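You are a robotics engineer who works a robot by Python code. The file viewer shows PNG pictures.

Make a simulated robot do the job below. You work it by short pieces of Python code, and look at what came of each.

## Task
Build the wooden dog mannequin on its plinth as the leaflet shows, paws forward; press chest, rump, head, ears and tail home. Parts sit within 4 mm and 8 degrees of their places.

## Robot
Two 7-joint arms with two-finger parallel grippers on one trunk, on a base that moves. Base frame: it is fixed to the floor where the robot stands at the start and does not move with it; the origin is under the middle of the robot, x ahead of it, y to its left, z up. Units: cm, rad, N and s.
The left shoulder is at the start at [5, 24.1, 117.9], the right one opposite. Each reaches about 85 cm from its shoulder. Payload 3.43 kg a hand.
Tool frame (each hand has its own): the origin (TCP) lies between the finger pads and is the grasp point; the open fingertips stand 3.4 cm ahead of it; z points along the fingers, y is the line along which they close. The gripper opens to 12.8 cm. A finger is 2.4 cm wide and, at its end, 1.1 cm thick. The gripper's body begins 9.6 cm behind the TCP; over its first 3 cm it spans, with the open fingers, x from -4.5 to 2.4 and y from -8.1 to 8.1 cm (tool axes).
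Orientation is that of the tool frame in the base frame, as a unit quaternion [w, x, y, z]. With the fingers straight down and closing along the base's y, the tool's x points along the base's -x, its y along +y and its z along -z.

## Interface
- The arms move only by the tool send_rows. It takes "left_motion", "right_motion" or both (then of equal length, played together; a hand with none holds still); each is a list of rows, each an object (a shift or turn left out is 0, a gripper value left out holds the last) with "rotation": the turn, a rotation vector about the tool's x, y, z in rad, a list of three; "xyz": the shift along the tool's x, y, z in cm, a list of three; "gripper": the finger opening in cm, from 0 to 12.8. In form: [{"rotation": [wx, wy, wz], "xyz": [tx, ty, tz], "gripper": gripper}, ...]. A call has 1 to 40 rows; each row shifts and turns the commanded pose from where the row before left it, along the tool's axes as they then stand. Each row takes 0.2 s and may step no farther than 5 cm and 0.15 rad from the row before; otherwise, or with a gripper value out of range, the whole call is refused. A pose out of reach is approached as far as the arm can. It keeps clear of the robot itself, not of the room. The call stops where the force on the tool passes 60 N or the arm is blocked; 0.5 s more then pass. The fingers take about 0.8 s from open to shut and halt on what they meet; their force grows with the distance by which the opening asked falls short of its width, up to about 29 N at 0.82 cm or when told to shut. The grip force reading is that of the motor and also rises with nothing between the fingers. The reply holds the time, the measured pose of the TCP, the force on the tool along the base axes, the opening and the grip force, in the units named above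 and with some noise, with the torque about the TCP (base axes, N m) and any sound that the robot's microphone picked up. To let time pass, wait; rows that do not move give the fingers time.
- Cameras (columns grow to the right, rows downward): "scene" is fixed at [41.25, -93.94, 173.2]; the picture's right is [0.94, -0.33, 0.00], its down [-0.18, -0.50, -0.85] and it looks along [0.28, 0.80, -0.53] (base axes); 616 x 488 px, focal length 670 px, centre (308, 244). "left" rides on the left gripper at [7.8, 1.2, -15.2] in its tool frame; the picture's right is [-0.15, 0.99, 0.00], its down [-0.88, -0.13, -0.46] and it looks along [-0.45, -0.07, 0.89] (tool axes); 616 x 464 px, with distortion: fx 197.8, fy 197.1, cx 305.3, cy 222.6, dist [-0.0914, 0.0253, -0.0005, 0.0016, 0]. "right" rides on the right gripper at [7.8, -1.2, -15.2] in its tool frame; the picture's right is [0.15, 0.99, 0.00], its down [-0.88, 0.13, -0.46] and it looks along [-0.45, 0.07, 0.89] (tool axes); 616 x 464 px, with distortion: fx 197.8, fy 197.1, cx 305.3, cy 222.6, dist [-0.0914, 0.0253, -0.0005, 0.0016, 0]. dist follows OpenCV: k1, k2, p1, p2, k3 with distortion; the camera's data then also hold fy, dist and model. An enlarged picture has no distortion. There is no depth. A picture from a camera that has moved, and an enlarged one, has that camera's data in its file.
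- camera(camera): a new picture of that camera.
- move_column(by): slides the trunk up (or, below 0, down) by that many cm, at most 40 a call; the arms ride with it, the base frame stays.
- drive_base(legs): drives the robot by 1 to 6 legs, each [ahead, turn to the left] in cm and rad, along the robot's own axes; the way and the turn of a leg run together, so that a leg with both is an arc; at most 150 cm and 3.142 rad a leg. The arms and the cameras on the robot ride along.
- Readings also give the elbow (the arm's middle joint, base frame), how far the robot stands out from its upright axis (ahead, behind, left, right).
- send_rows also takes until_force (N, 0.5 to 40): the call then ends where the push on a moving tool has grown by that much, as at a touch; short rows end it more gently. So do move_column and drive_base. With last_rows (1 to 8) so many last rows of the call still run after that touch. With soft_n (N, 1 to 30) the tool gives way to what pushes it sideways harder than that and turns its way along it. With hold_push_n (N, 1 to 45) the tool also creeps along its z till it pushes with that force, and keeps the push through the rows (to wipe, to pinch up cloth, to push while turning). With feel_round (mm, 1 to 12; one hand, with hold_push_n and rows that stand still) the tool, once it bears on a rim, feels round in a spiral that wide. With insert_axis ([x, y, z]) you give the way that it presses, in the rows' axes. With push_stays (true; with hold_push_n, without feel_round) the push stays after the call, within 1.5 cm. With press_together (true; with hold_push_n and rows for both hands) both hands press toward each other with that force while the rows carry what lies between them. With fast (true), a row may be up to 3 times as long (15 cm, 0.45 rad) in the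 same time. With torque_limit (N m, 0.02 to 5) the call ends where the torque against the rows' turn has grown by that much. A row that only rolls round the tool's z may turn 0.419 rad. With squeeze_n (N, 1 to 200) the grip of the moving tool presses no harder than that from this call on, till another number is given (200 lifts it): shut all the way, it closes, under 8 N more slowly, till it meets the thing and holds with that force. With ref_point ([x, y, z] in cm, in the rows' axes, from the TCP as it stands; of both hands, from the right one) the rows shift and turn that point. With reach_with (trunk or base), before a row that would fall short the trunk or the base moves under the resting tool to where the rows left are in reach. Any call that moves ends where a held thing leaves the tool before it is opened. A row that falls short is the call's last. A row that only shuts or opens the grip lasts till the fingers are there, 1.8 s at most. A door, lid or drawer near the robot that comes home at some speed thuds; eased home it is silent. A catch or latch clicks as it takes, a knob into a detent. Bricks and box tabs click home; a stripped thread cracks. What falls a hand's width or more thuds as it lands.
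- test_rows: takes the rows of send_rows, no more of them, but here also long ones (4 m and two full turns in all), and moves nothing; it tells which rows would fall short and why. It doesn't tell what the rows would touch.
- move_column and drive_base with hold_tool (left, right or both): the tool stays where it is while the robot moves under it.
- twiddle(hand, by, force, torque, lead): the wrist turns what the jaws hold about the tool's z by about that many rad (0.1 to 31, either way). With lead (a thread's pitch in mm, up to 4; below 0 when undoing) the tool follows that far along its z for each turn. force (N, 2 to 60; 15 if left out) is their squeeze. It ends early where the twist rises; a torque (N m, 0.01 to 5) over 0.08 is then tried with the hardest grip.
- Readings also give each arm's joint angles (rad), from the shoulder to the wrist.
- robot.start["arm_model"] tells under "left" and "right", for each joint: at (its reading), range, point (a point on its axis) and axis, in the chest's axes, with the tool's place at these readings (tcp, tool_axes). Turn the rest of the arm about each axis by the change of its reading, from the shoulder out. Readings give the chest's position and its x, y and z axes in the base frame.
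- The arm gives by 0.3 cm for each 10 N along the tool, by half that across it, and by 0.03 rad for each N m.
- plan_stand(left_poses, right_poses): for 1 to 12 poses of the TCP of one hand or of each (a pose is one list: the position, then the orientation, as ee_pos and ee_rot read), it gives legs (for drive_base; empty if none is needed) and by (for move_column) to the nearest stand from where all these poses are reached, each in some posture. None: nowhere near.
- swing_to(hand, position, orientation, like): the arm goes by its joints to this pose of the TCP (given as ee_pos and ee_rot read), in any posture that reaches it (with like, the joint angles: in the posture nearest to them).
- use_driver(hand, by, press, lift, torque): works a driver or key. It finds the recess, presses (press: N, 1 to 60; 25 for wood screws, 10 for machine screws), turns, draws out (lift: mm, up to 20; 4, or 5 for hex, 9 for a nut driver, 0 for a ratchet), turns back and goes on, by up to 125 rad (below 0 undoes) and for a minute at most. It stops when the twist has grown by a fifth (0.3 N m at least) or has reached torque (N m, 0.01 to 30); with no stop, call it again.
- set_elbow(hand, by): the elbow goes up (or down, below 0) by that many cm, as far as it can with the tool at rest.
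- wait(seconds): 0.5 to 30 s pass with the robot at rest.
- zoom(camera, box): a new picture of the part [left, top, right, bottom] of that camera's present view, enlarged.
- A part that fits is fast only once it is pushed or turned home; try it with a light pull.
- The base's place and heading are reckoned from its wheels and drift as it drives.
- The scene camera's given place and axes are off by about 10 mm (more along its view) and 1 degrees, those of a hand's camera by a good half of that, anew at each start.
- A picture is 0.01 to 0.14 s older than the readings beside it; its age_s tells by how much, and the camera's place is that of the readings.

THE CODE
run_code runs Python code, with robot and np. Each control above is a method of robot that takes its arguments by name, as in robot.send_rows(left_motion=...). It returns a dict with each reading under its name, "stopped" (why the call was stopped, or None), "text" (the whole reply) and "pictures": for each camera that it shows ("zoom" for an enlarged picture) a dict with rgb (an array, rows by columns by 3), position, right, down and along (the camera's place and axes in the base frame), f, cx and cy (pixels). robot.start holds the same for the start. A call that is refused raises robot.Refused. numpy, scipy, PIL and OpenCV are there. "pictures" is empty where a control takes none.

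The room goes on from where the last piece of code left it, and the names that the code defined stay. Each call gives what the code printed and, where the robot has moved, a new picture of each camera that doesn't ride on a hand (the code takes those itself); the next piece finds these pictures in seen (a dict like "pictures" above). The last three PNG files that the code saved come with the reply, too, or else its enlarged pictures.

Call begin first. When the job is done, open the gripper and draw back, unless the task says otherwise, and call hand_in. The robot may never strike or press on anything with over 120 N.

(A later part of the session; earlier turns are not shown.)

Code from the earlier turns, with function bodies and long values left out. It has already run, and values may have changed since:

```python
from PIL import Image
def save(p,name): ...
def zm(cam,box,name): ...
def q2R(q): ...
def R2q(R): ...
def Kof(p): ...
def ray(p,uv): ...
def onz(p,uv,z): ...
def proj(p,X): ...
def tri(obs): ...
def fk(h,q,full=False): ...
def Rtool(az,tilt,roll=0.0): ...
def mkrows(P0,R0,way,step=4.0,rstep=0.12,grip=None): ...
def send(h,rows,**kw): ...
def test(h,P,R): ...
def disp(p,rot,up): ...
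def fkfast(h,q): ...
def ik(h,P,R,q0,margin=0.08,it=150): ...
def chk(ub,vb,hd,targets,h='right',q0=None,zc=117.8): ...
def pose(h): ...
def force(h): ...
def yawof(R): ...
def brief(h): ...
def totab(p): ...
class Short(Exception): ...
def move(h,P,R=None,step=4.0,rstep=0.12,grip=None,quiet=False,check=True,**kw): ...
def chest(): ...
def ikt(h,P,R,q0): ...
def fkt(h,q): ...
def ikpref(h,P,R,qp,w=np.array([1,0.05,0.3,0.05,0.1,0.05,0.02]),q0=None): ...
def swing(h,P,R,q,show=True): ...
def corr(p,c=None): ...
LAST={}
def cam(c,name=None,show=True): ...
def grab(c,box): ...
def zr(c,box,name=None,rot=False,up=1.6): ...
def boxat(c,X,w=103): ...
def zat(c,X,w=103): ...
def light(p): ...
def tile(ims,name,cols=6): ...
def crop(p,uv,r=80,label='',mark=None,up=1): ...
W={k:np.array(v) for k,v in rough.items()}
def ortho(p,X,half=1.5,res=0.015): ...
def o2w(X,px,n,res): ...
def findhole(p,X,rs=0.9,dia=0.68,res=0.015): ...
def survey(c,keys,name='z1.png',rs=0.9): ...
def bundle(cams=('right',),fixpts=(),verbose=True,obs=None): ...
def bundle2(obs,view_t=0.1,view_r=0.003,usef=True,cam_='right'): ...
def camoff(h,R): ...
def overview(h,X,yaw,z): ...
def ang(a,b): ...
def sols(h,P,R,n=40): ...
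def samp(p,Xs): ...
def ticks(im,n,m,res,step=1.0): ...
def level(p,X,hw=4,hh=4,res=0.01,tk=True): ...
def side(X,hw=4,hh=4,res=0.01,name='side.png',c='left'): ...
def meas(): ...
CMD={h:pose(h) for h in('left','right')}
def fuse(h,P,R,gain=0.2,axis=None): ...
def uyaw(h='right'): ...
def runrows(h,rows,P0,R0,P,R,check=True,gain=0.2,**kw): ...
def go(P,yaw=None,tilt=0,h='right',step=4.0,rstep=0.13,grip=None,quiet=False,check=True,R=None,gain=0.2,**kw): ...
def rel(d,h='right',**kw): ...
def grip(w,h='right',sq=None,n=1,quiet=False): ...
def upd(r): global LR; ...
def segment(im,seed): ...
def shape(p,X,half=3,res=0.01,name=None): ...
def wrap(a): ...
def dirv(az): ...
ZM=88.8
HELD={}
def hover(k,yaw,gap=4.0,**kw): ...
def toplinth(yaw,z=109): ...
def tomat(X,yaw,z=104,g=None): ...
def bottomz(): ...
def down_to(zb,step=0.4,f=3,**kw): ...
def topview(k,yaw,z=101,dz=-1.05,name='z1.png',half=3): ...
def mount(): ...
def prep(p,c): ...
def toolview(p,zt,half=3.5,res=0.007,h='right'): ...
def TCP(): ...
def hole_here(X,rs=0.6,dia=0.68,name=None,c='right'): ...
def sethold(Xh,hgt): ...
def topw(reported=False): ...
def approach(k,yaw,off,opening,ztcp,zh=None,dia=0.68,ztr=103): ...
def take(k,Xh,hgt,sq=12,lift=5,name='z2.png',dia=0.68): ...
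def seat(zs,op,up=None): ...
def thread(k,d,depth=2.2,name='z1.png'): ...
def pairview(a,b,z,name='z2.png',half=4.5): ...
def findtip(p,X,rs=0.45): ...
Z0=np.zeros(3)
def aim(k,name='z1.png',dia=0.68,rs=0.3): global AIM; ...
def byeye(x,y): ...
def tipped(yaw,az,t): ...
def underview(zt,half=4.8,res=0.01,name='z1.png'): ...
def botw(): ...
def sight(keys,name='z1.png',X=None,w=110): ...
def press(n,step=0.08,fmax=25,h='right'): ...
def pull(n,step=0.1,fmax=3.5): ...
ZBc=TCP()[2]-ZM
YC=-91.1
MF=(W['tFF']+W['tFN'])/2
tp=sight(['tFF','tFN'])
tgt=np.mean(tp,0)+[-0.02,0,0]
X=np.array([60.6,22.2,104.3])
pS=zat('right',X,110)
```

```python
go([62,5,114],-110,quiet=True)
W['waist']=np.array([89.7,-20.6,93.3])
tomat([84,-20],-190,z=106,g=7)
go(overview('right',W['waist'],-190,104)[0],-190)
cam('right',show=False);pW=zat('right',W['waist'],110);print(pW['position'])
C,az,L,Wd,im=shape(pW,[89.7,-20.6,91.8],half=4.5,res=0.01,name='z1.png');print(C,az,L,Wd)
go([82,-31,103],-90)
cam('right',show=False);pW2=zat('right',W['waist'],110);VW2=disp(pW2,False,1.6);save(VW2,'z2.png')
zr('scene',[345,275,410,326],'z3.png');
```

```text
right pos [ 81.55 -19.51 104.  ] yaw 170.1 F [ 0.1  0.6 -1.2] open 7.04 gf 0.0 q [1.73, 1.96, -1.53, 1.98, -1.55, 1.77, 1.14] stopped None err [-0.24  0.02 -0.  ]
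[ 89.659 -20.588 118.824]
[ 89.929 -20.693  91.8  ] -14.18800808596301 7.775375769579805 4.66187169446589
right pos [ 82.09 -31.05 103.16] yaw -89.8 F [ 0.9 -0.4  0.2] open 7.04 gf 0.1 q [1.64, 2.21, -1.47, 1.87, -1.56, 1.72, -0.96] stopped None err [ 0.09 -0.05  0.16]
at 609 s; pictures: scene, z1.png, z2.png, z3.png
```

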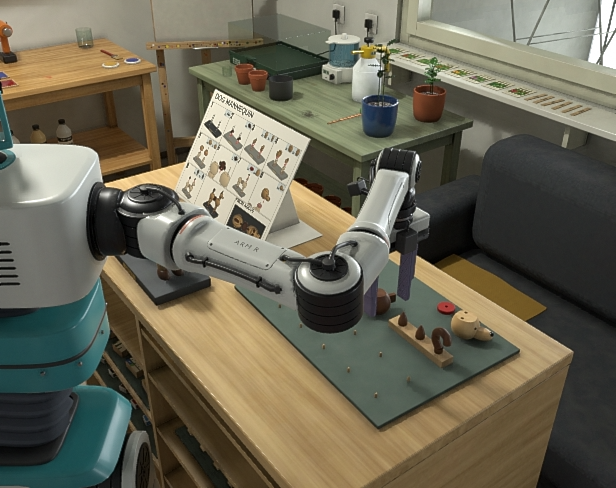

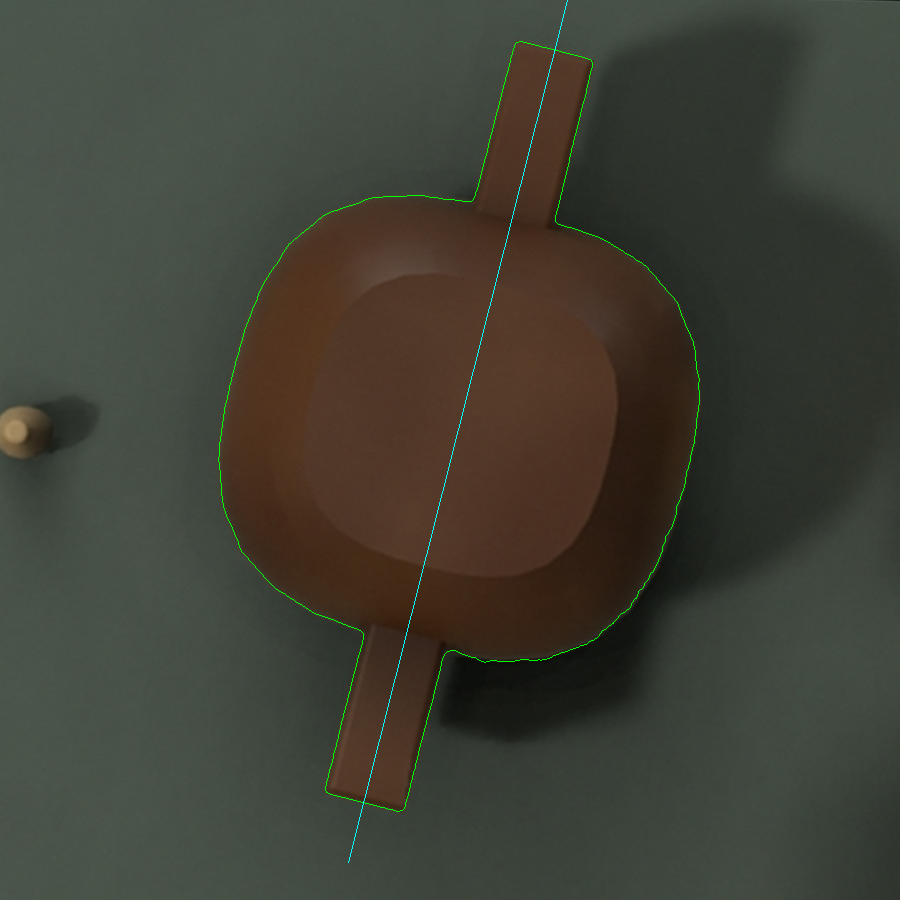

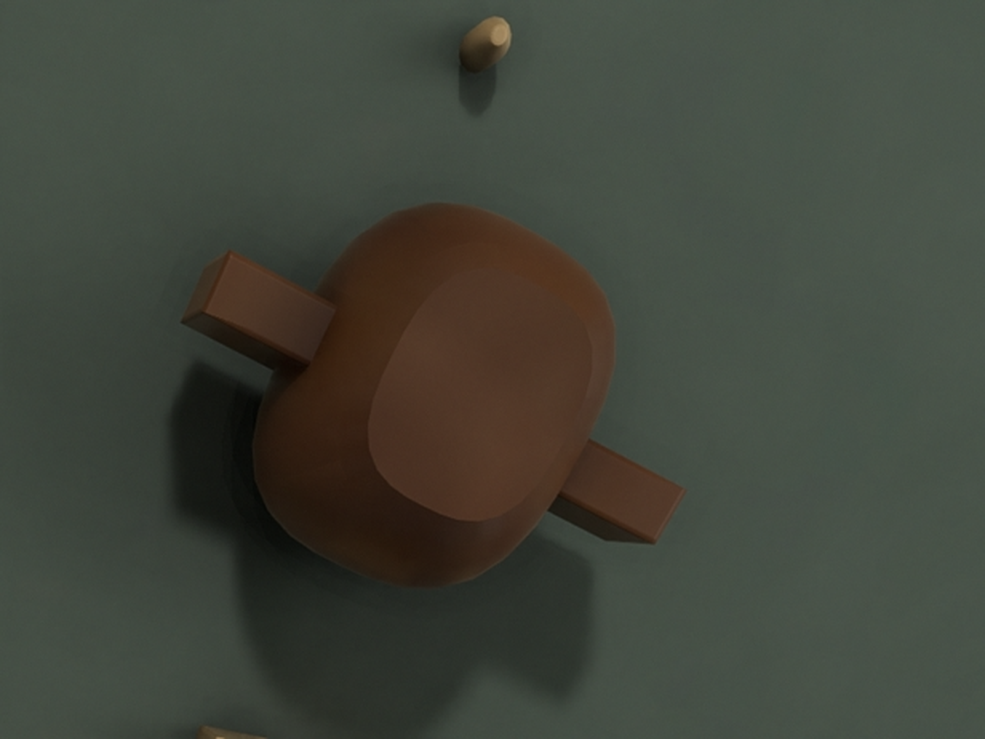

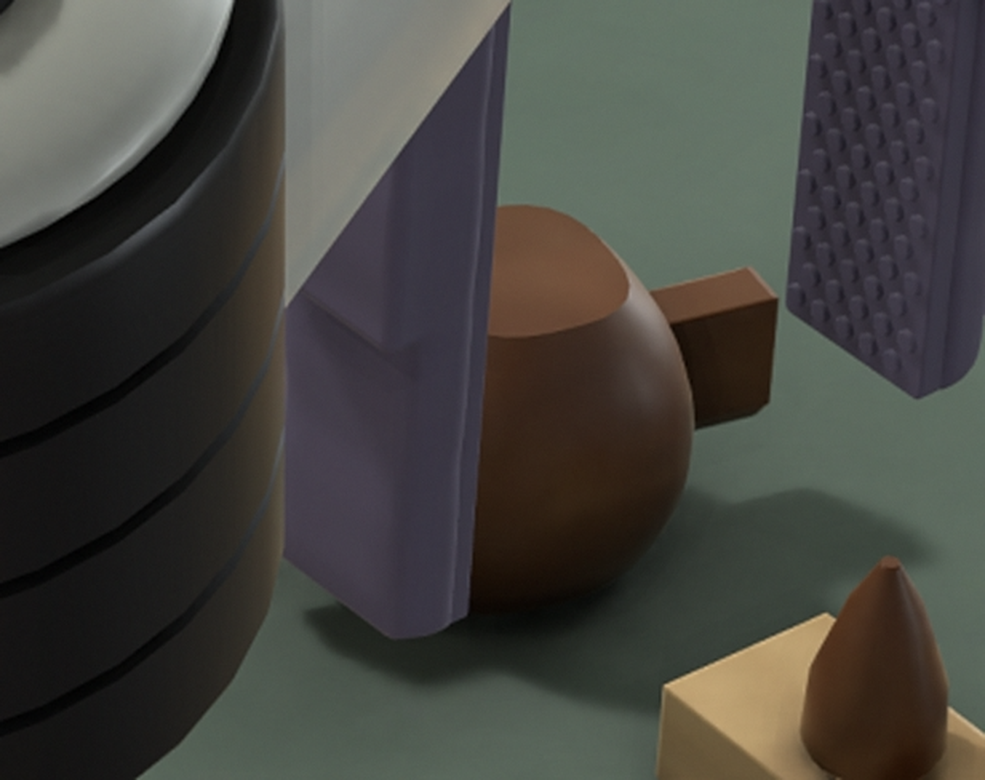

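```python
TC=[]
for a,b in zip([(517,42),(593,61),(326,791),(403,811)],[(684,489),(655,541),(230,252),(205,311)]):
    X,e=tri([(pW,proj(pW,o2w([89.7,-20.6,91.8],a,900,0.01))),(VW2,b)]);TC.append(X);print(X,e)
TC=np.array(TC);Cw=TC.mean(0);dv=TC[:2].mean(0)-TC[2:].mean(0);azW=np.degrees(np.arctan2(dv[1],dv[0]));print(Cw,azW,np.linalg.norm(dv))
go([Cw[0],Cw[1],103],azW,grip=6.0,quiet=True)
go([Cw[0],Cw[1],98.2],azW,quiet=True)
cam('right',show=False);p=zat('right',Cw,120);Image.fromarray(toolview(p,TCP()[2]-Cw[2],4.5,0.01)).save('z1.png')
```

```text
[ 93.824 -21.285  91.483] [0.002 0.002]
[ 93.614 -22.04   91.582] [0.007 0.007]
[ 86.273 -19.375  91.663] [0.017 0.017]
[ 86.083 -20.141  91.768] [0.007 0.007]
[ 89.949 -20.71   91.624] -14.171721350660503 7.779987407554376
at 613 s; pictures: scene, z1.png
```

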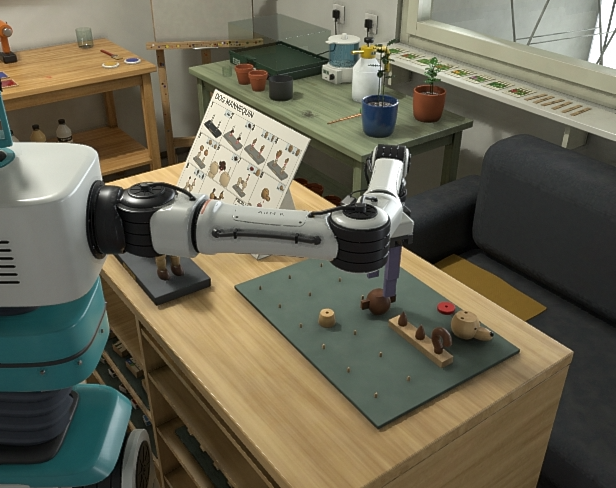

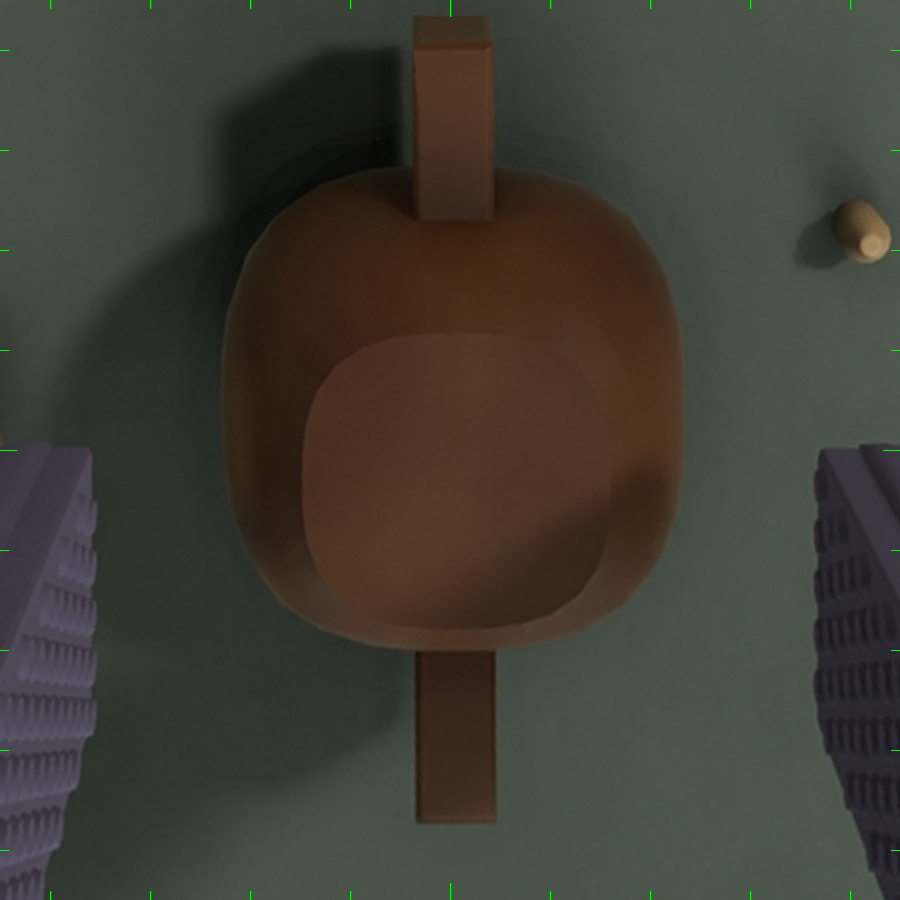

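```python
R=CMD['right'][1];rel(0.13*R[:,0]+0.05*R[:,1]+[0,0,-0.5],quiet=True)
r=rel([0,0,93.35-TCP()[2]],step=0.5,until_force=3.5);assert not r['stopped']
grip(0,sq=18,n=2)
zt=TCP()[2]-91.65;ZBw=TCP()[2]-ZM
rel([0,0,1.6],step=0.4,until_force=12,quiet=True);rel([0,0,4])
cam('right',show=False);p=zat('right',TCP()-[0,0,zt],140);Image.fromarray(toolview(p,zt,4.5,0.01)).save('z1.png')
go([*TCP()[:2],106],quiet=True);go([72,-5,107.5],-60,quiet=True);go([64,3,114],-91.4,quiet=True)
go([66,12,116],-91.4,quiet=True);go([66,22,115],-91.4,quiet=True);go([60.66,22.1,112],-91.4)
go([43,27,100],h='left',R=Rtool(-12,105,180))
side([60.66,22.1,106],6,6,0.012,'z2.png');print(LAST['left']['position'])
```

```text
right pos [ 89.98 -20.73  93.45] yaw -14.5 F [-0.1  0.1  0.6] open 6.02 gf 0.0 q [1.48, 1.79, -1.69, 1.6, -1.56, 1.37, -2.13] stopped None err [ 0.11 -0.08  0.1 ]
right pos [ 89.97 -20.73  93.46] yaw -14.1 F [-0.2 -0.4  0.7] open 4.65 gf 17.4 q [1.48, 1.8, -1.69, 1.61, -1.56, 1.37, -2.14] stopped None
right pos [ 89.87 -20.61  98.98] yaw -14.1 F [-0.2 -0.5 -0.4] open 4.65 gf 17.0 q [1.51, 1.82, -1.53, 1.63, -1.56, 1.55, -2.13] stopped None err [0.   0.04 0.03]
right pos [ 60.49  22.04 111.99] yaw -91.2 F [-0.3 -0.4 -0.6] open 4.65 gf 17.6 q [1.87, 0.57, -1.57, 1.65, -1.31, 1.72, 0.5] stopped None err [-0.17 -0.06 -0.01]
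left pos [ 42.91  26.82 100.07] yaw 168.2 F [-0.3 -0.  -1.2] open 12.8 gf 0.0 q [-0.02, 0.64, -0.56, 1.91, -0.49, 0.6, -2.08] stopped None err [-0.09 -0.18  0.07]
[ 26.396  29.253 103.616]
at 628 s; pictures: scene, z1.png, z2.png
```

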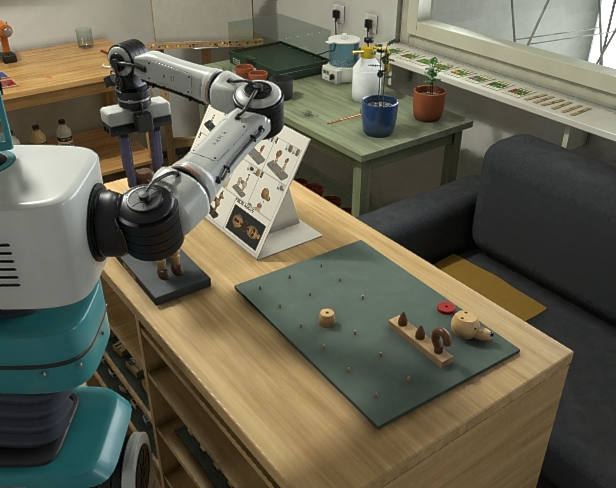

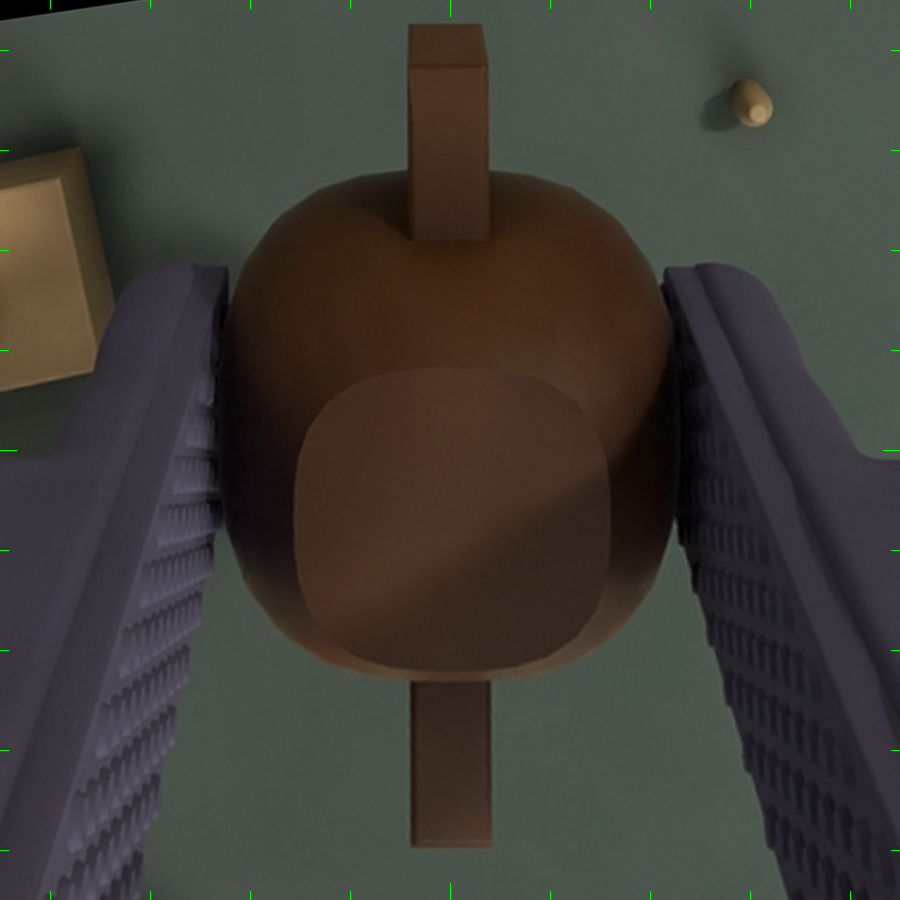

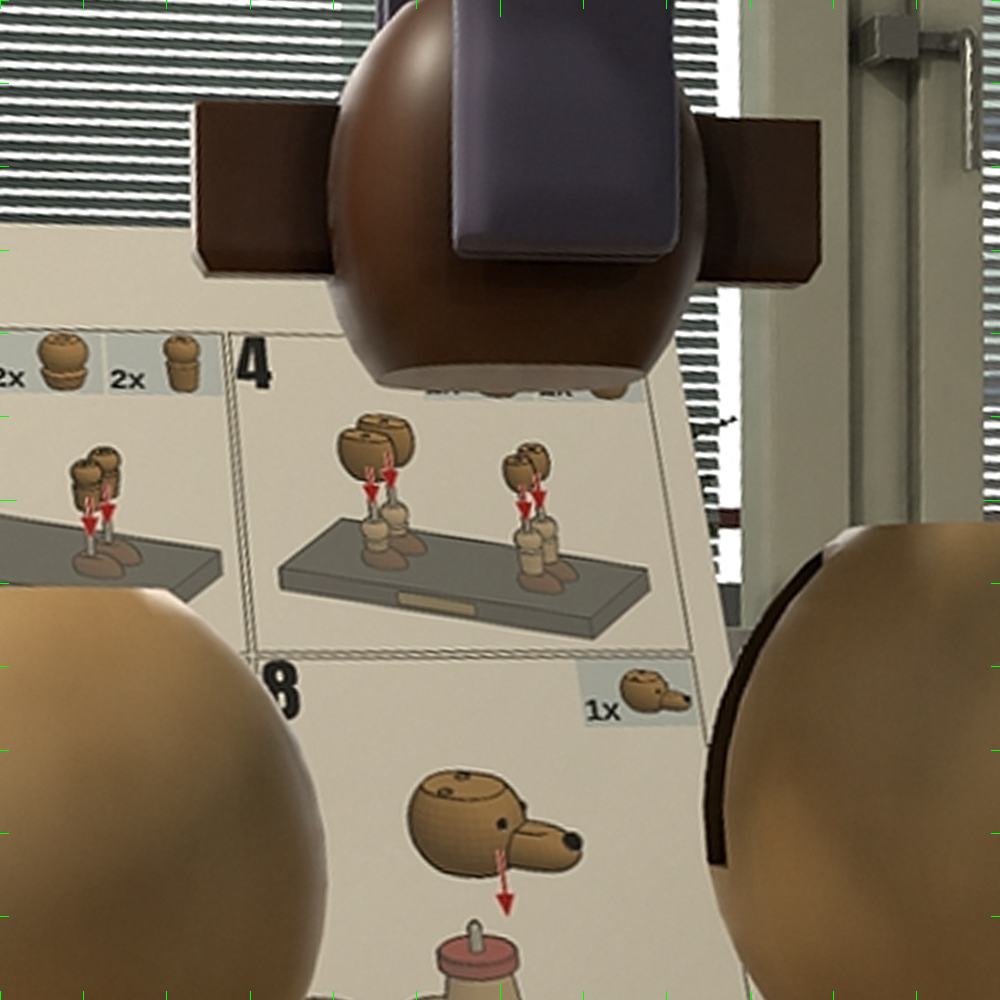

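```python
rel([0,0.06,109.0-TCP()[2]],step=0.5,until_force=3)
cam('right',show=False);p=zat('right',[60.66,24,105],130)
zz=TCP()[2]
a=toolview(p,zz-104.45,5,0.01);b=toolview(p,zt,5,0.01)
tile([a[:500,250:750],b[:500,250:750]],'z1.png')
side([60.66,22.1,105],6,4.5,0.012,'z2.png');
```

```text
right pos [ 60.7   22.08 108.85] yaw -91.2 F [-0.2 -0.3 -1.5] open 4.65 gf 17.1 q [1.82, 0.58, -1.59, 1.68, -1.35, 1.66, 0.51] stopped None err [ 0.07 -0.07 -0.15]
at 630 s; pictures: scene, z1.png, z2.png
```

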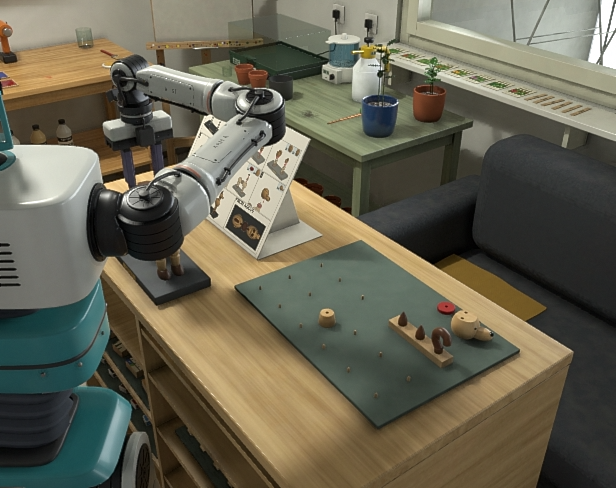

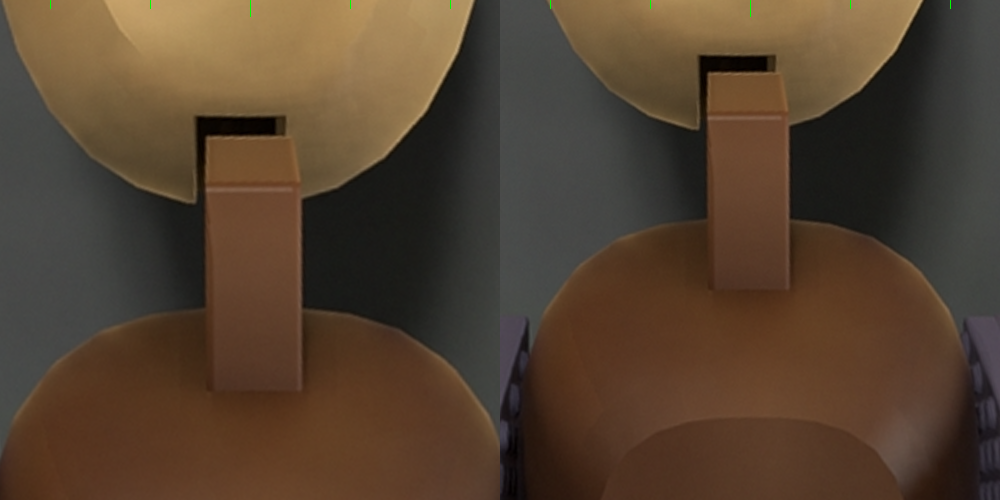

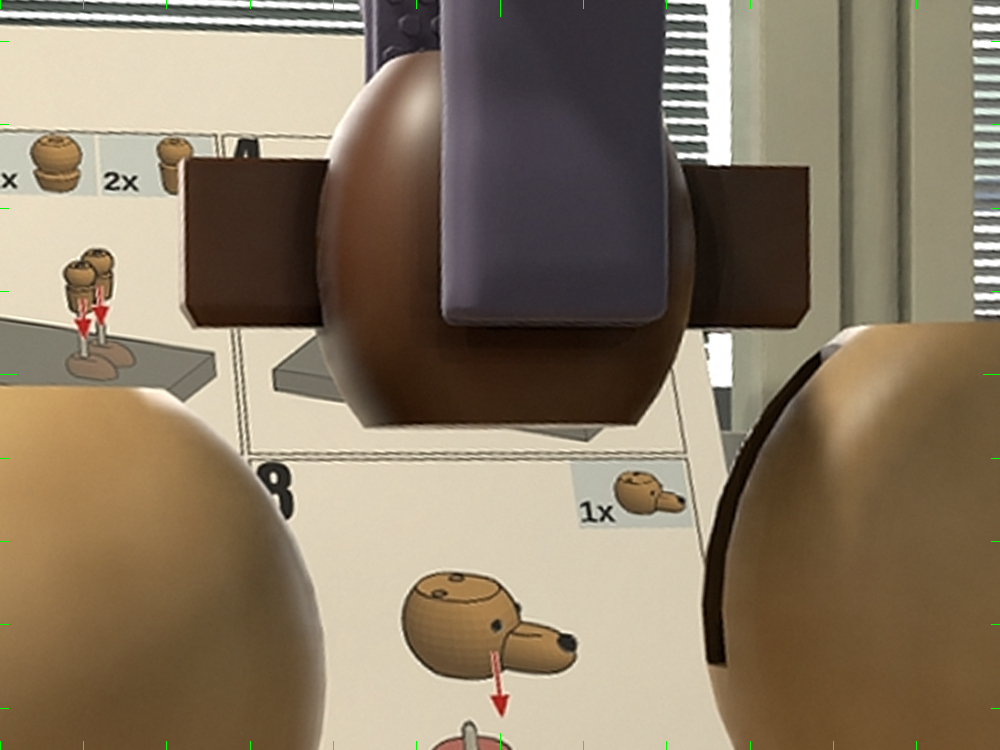

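```python
R=CMD['right'][1];rel(-0.11*R[:,0]-0.08*R[:,1]+[0,0,-0.25],quiet=True)
cam('right',show=False);p=zat('right',[60.66,24,105],130);zz=TCP()[2]
tile([toolview(p,zz-104.45,5,0.01)[:500,250:750],toolview(p,zt,5,0.01)[:500,250:750]],'z1.png')
r=rel([0,0,104.3-TCP()[2]],step=0.2,until_force=4)
print('tab bottom',TCP()[2]-ZBw+1.2,LR['right_moment'])
side([60.66,22.1,103.5],6,4.5,0.012,'z2.png');
```

```text
right pos [ 60.55  21.99 104.76] yaw -91.2 F [-0.5  0.2  0. ] open 4.65 gf 16.4 q [1.74, 0.59, -1.62, 1.72, -1.42, 1.6, 0.52] stopped stopped in row 23 (right hand): the force on the tool changed by as much as was asked err [ 0.01 -0.05  0.46]
tab bottom 101.41 [0.02, 0.02, 0.02]
at 635 s; pictures: scene, z1.png, z2.png
```

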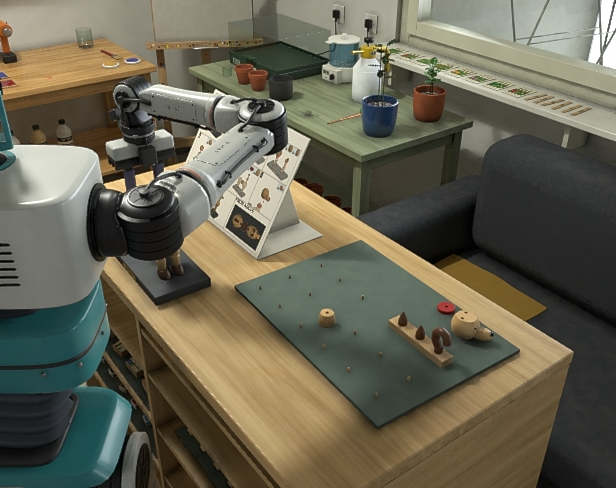

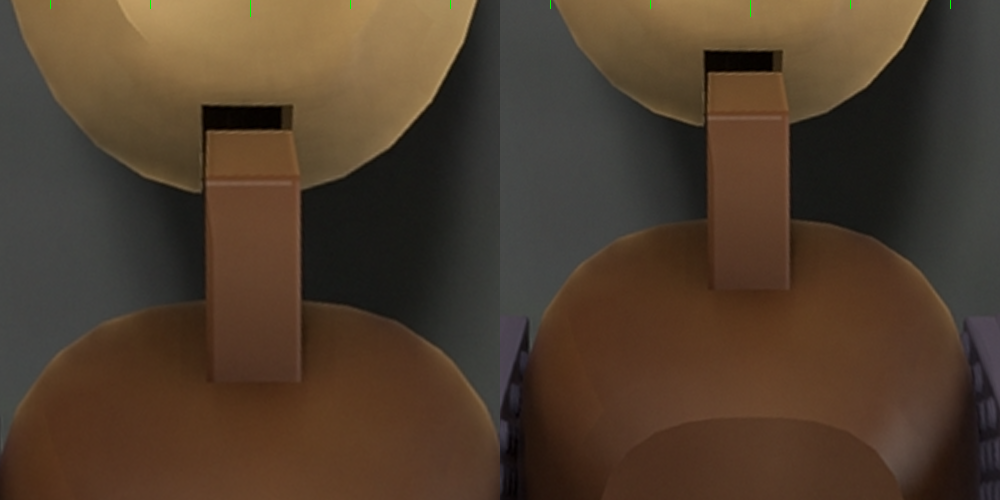

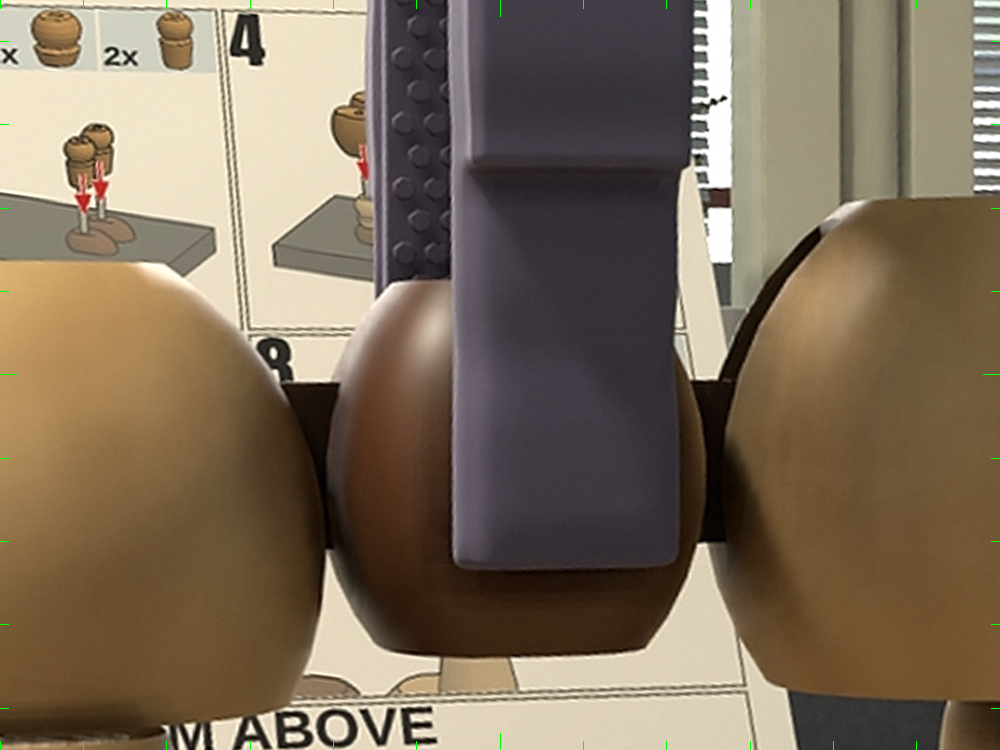

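```python
press(5,0.1,5)
rel([0,0,0.25],quiet=True)
grip(6.4)
rel([0,0,10.5],step=2)
side([60.66,22.1,103.5],8,5,0.016,'z3.png')
cam('right',show=False);X=np.array([60.66,22.1,103.5]);p=zat('right',X,110)
Image.fromarray(ticks(ortho(p,X,6,0.012)[200:-200],600,1000,0.012)).save('z2.png')
W['tN']=np.array([60.46,14.05,110.45])
go([66,18,116],-60,quiet=True);go([66,5,114],-30,quiet=True)
go([72,-5,107],-22,quiet=True,grip=5.2)
az=topview('neck',-22,z=102,dz=-2.3,name='z1.png')
```

```text
cmd z 104.66 meas 104.76 F [ 1.  -0.1  3.1] open 4.65
cmd z 104.56 meas 104.76 F [ 1.  -0.   4.6] open 4.65
cmd z 104.46 meas 104.76 F [0.7 0.2 6.8] open 4.65
right pos [ 60.66  22.14 104.7 ] yaw -91.2 F [-0.8 -0.1  0.7] open 6.34 gf 0.0 q [1.74, 0.59, -1.62, 1.72, -1.42, 1.6, 0.53] stopped None
right pos [ 60.48  22.04 115.19] yaw -91.1 F [-0.8  0.7  0.1] open 6.34 gf 0.1 q [1.9, 0.55, -1.51, 1.6, -1.28, 1.79, 0.49] stopped None err [-0.06 -0.   -0.02]
neck hole [ 78.74 -17.94  91.45] centre [ 78.74 -17.94  89.15] az -42.8 L 3.49 W 3.50 off 0.00
at 645 s; pictures: scene, z3.png, z2.png, z1.png
```

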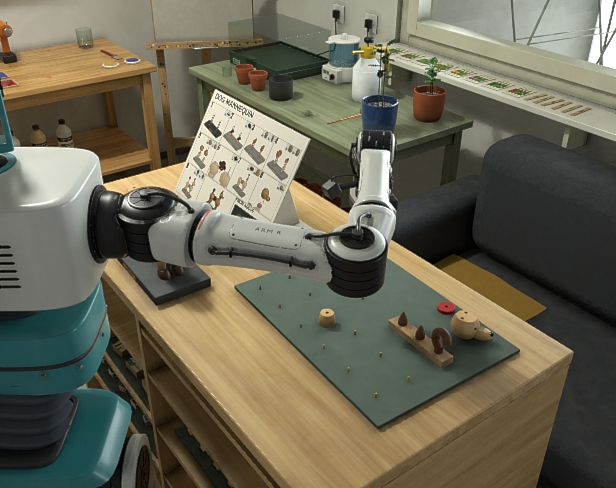

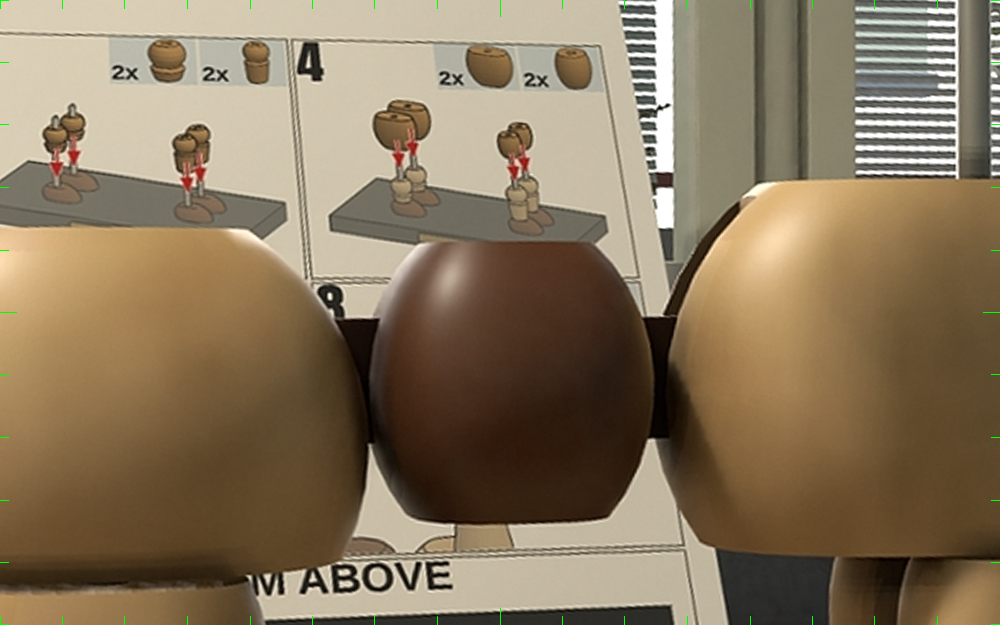

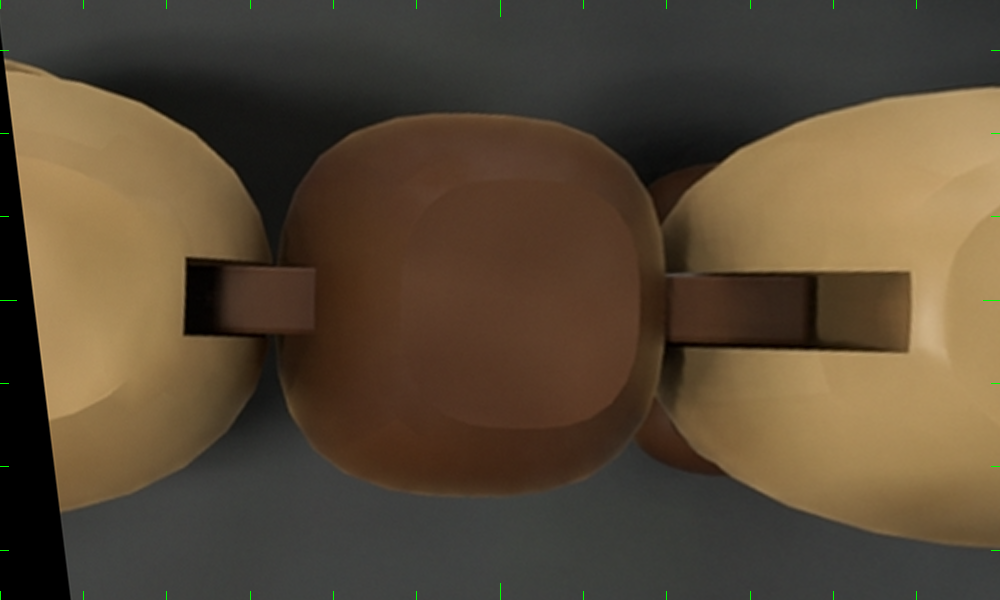

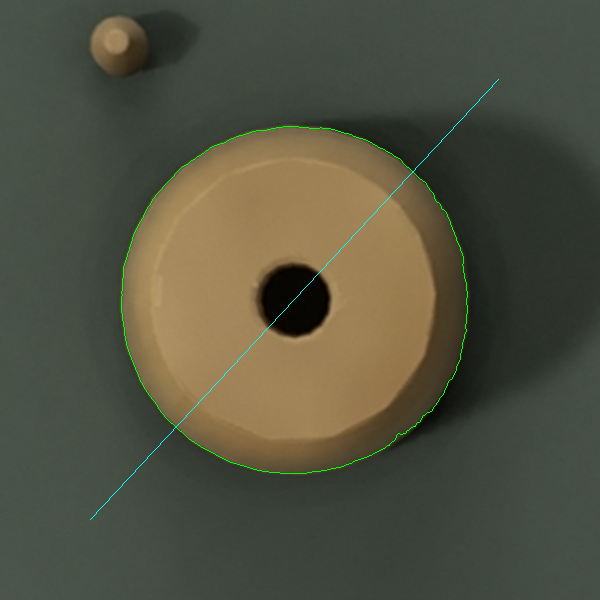

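```python
Xh=approach('neck',10,Z0,5.0,ZM+3.4+0.2,ztr=102)
take('neck',Xh,W['neck'][2]-ZM,sq=10)
def tohigh(yaw,z=118):
    y0=uyaw();go([*TCP()[:2],106],quiet=True);go([72,-5,107],y0+(yaw-y0)*0.6,quiet=True);go([63,3,115],yaw,quiet=True);go([61,7,z],yaw,quiet=True)
tohigh(-1.2)
hover('tN',-1.2,5.0)
go([43,24,108],h='left',R=Rtool(-22,108,180))
d=aim('tN',rs=0.5)
side(W['tN']+[0,0,2.5],5,5,0.0125,'z3.png');print(LAST['left']['position'])
```

```text
hole [ 78.71 -17.91  91.45] dia 0.692 rel tcp [-0.05  0.09 -4.9 ]
right pos [ 78.77 -17.86  92.39] yaw 10.1 F [ 0.5 -0.1  0.1] open 5.04 gf 0.1 q [1.67, 1.98, -1.88, 2.09, -1.71, 1.4, -2.24] stopped None err [ 0.06  0.04 -0.01]
hole [ 78.73 -18.02  91.45] dia 0.687 rel tcp [ 0.02 -0.11 -0.95]
centring error [ 0.02 -0.11  0.  ]
right pos [ 78.77 -17.86  92.37] yaw 10.1 F [-0.  -0.4 -0.1] open 3.34 gf 8.3 q [1.67, 1.98, -1.88, 2.09, -1.71, 1.4, -2.24] stopped None
right pos [ 78.73 -17.86  97.35] yaw 10.1 F [ 0.9 -0.6  0.2] open 3.34 gf 8.1 q [1.68, 1.99, -1.69, 2.11, -1.62, 1.57, -2.24] stopped None err [ 0.02  0.05 -0.05]
hole [ 78.76 -17.92  96.45] dia 0.683 rel tcp [ 0.05 -0.01 -0.95]
held top (tool) [-0.05 -0.02  0.95]
right pos [ 60.41  14.19 119.07] yaw -1.2 F [ 0.1  0.2 -0.6] open 3.34 gf 8.6 q [2.03, 0.74, -1.5, 1.84, -1.13, 1.84, -1.0] stopped None err [-0.    0.12  0.02]
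left pos [ 42.96  24.04 107.99] yaw 157.6 F [-0.4 -0.2  0.2] open 12.8 gf 0.1 q [0.14, 0.72, -0.62, 2.03, -0.49, 0.61, -1.88] stopped None err [-0.04  0.04 -0.01]
tip [ 60.51  14.03 110.45] score 22.3 vs stored [ 0.05 -0.02  0.  ] | hole shift [-0.  0.  0.] dia 0.684 | need [ 0.06 -0.05  0.  ]
[ 26.908  29.232 110.709]
at 662 s; pictures: scene, z2.png, z1.png, z3.png
```

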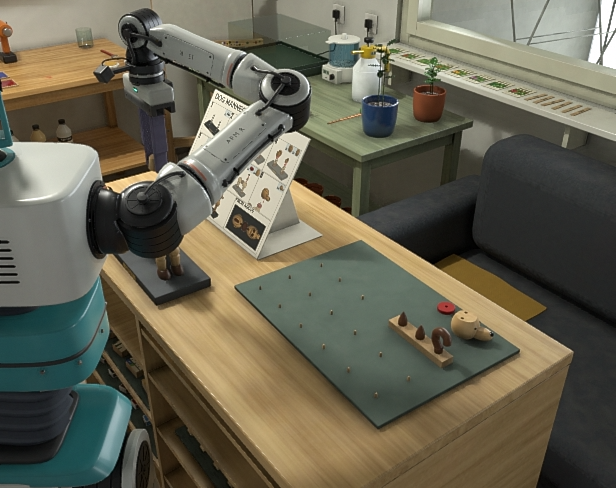

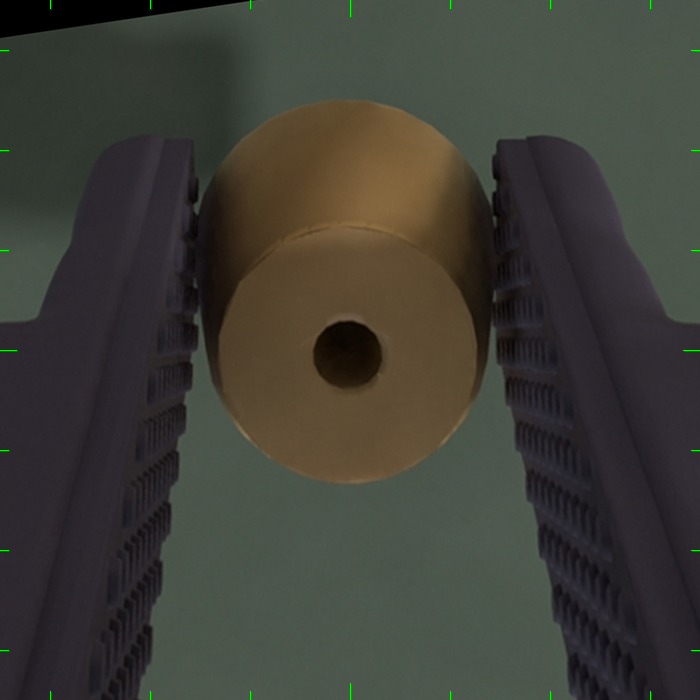

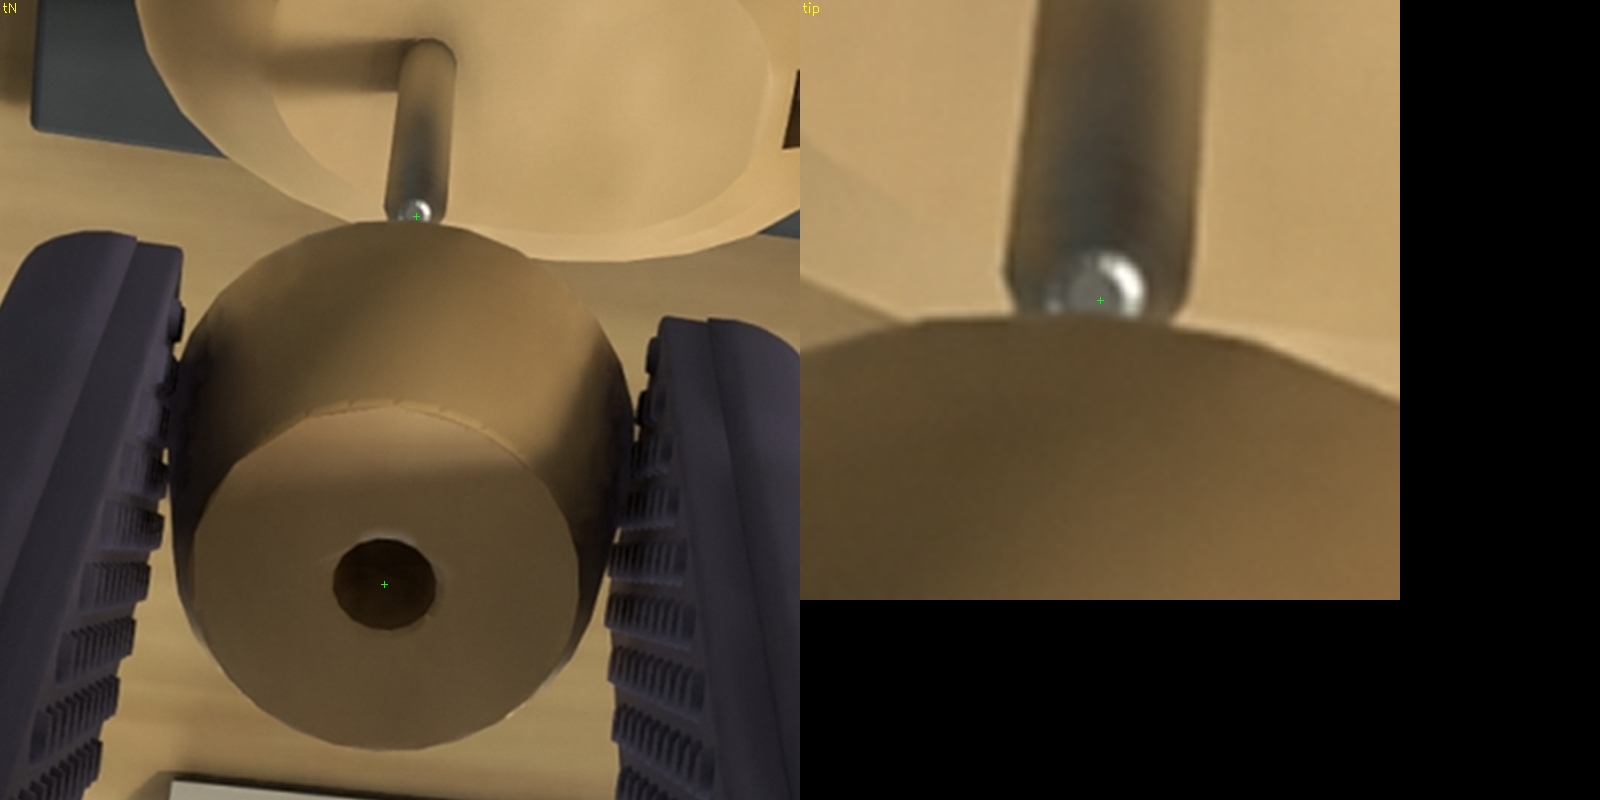

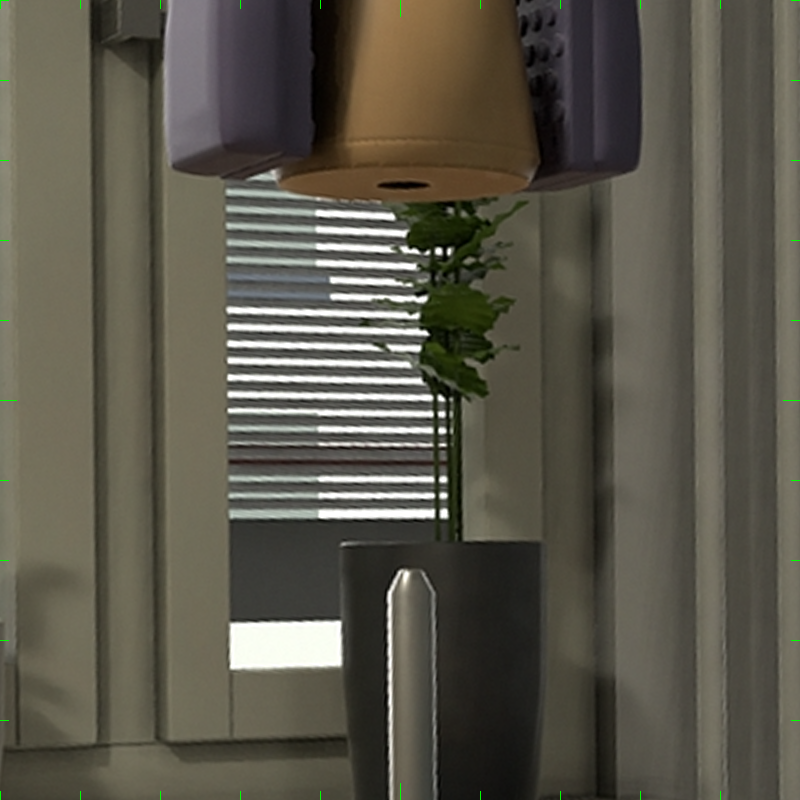

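```python
W['tN']=np.array([60.44,14.02,110.62])
ok=thread('tN',[-0.01,-0.08],name=None)
if ok or bottomz()<110.0:
    seat(105.45,4.8,up=118)
    side(W['tN']+[0,0,-2],5,5,0.0125,'z3.png')
    cam('right',show=False);p=zat('right',W['tN']);t=findtip(p,W['tN'],0.3);print(t)
```

```text
right pos [ 60.36  14.07 112.01] yaw -1.1 F [-0.2  0.6  0.7] open 3.34 gf 8.2 q [1.92, 0.8, -1.57, 1.97, -1.25, 1.7, -0.98] stopped None err [-0.04  0.05 -0.01]
bottom 108.42 tip 110.62 [0.0, 0.04, -0.01]
right pos [ 60.43  13.96 109.31] yaw -1.4 F [-0.8 -0.4 -0.2] open 3.34 gf 8.1 q [1.86, 0.81, -1.6, 2.0, -1.31, 1.66, -0.97] stopped stopped in row 5 (right hand): the force on the tool changed by as much as was asked err [ 0.03 -0.05  0.36]
bottom 105.71 seat 105.45
right pos [ 60.55  14.02 109.4 ] yaw -1.4 F [ 0.1  0.1 -0.2] open 4.74 gf 0.0 q [1.87, 0.81, -1.6, 2.0, -1.31, 1.66, -0.97] stopped None
(array([311.378, 235.896]), array([ 60.475,  14.066, 110.62 ]), np.float32(9.791407))
at 673 s; pictures: scene, z3.png
```

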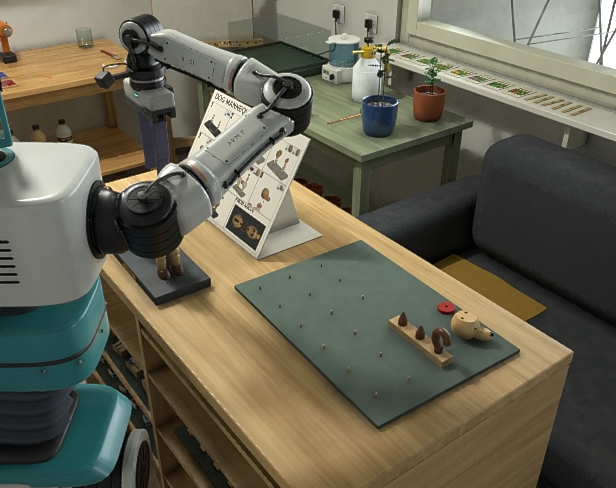

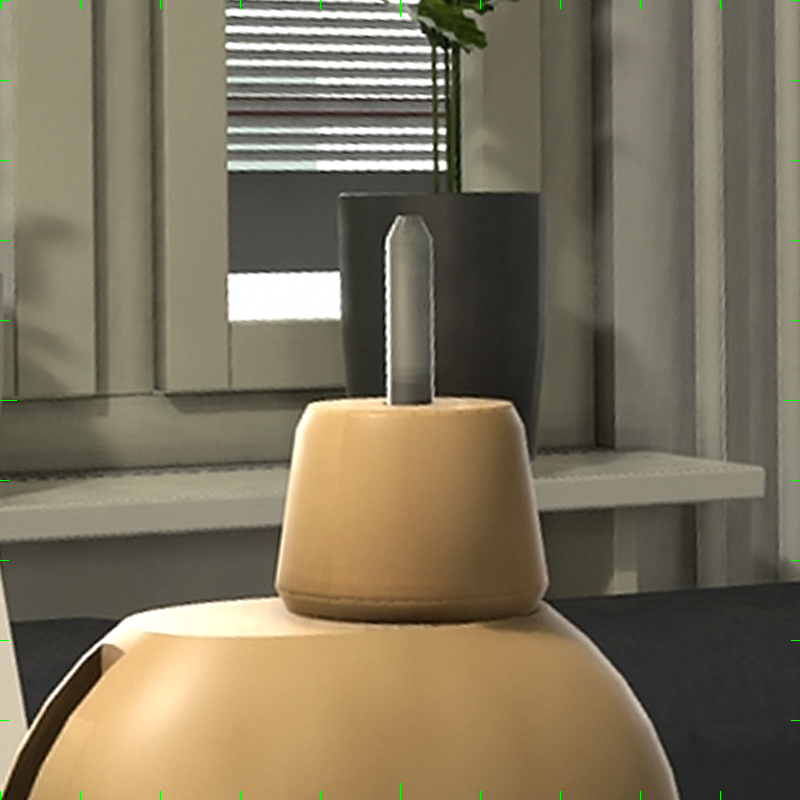

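```python
def fromhigh(X,yaw,z=105,g=None):
    y0=uyaw();go([63,4,max(TCP()[2],115)],y0+(yaw-y0)*0.2,quiet=True,grip=g);go([66,0,111],y0+(yaw-y0)*0.4,quiet=True);go([72,-5,106.5],y0+(yaw-y0)*0.6,quiet=True);go([X[0],X[1],z],yaw,quiet=True)
fromhigh([97,-26],-90,g=5.0)
Xh=approach('collar',-90,Z0,5.0,ZM+3.4+0.17,zh=96.5,ztr=103)
take('collar',Xh,W['collar'][2]-ZM,sq=12)
tohigh(-1.2)
hover('tN',-1.2,5.2)
d=aim('tN',rs=0.3)
side(W['tN']+[0,0,2.5],5,5,0.0125,'z3.png');
```

```text
hole [101.23 -28.83  89.71] dia 0.681 rel tcp [ 0.05  0.03 -6.79]
right pos [101.28 -28.83  92.38] yaw -90.0 F [ 0.4 -0.   0.5] open 5.04 gf 0.0 q [1.47, 1.53, -1.78, 0.81, -1.35, 1.34, -1.36] stopped None err [0.04 0.   0.01]
hole [101.21 -28.79  89.71] dia 0.680 rel tcp [-0.03  0.04 -2.66]
centring error [-0.03  0.04  0.  ]
right pos [101.27 -28.85  92.38] yaw -90.1 F [-0.1 -0.2  0. ] open 3.43 gf 9.1 q [1.47, 1.53, -1.78, 0.81, -1.35, 1.34, -1.36] stopped None
right pos [101.2  -28.94  97.53] yaw -90.1 F [1.3 0.7 0.5] open 3.43 gf 10.2 q [1.57, 1.57, -1.66, 0.85, -1.51, 1.5, -1.34] stopped None err [-0.04 -0.11  0.16]
hole [101.23 -28.74  94.71] dia 0.714 rel tcp [-0.    0.09 -2.66]
held top (tool) [ 0.09 -0.    2.66]
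right pos [ 60.61  14.06 119.31] yaw -0.9 F [ 0.1  0.8 -0.3] open 3.43 gf 9.5 q [2.04, 0.75, -1.5, 1.83, -1.13, 1.84, -1.02] stopped None err [ 0.07  0.04 -0.08]
held hole not found; using stored
tip [ 60.4   14.03 110.62] score 23.3 vs stored [-0.04  0.01  0.  ] | hole shift [0. 0. 0.] dia 0.000 | need [-0.05 -0.    0.  ]
at 694 s; pictures: scene, z2.png, z1.png, z3.png
```

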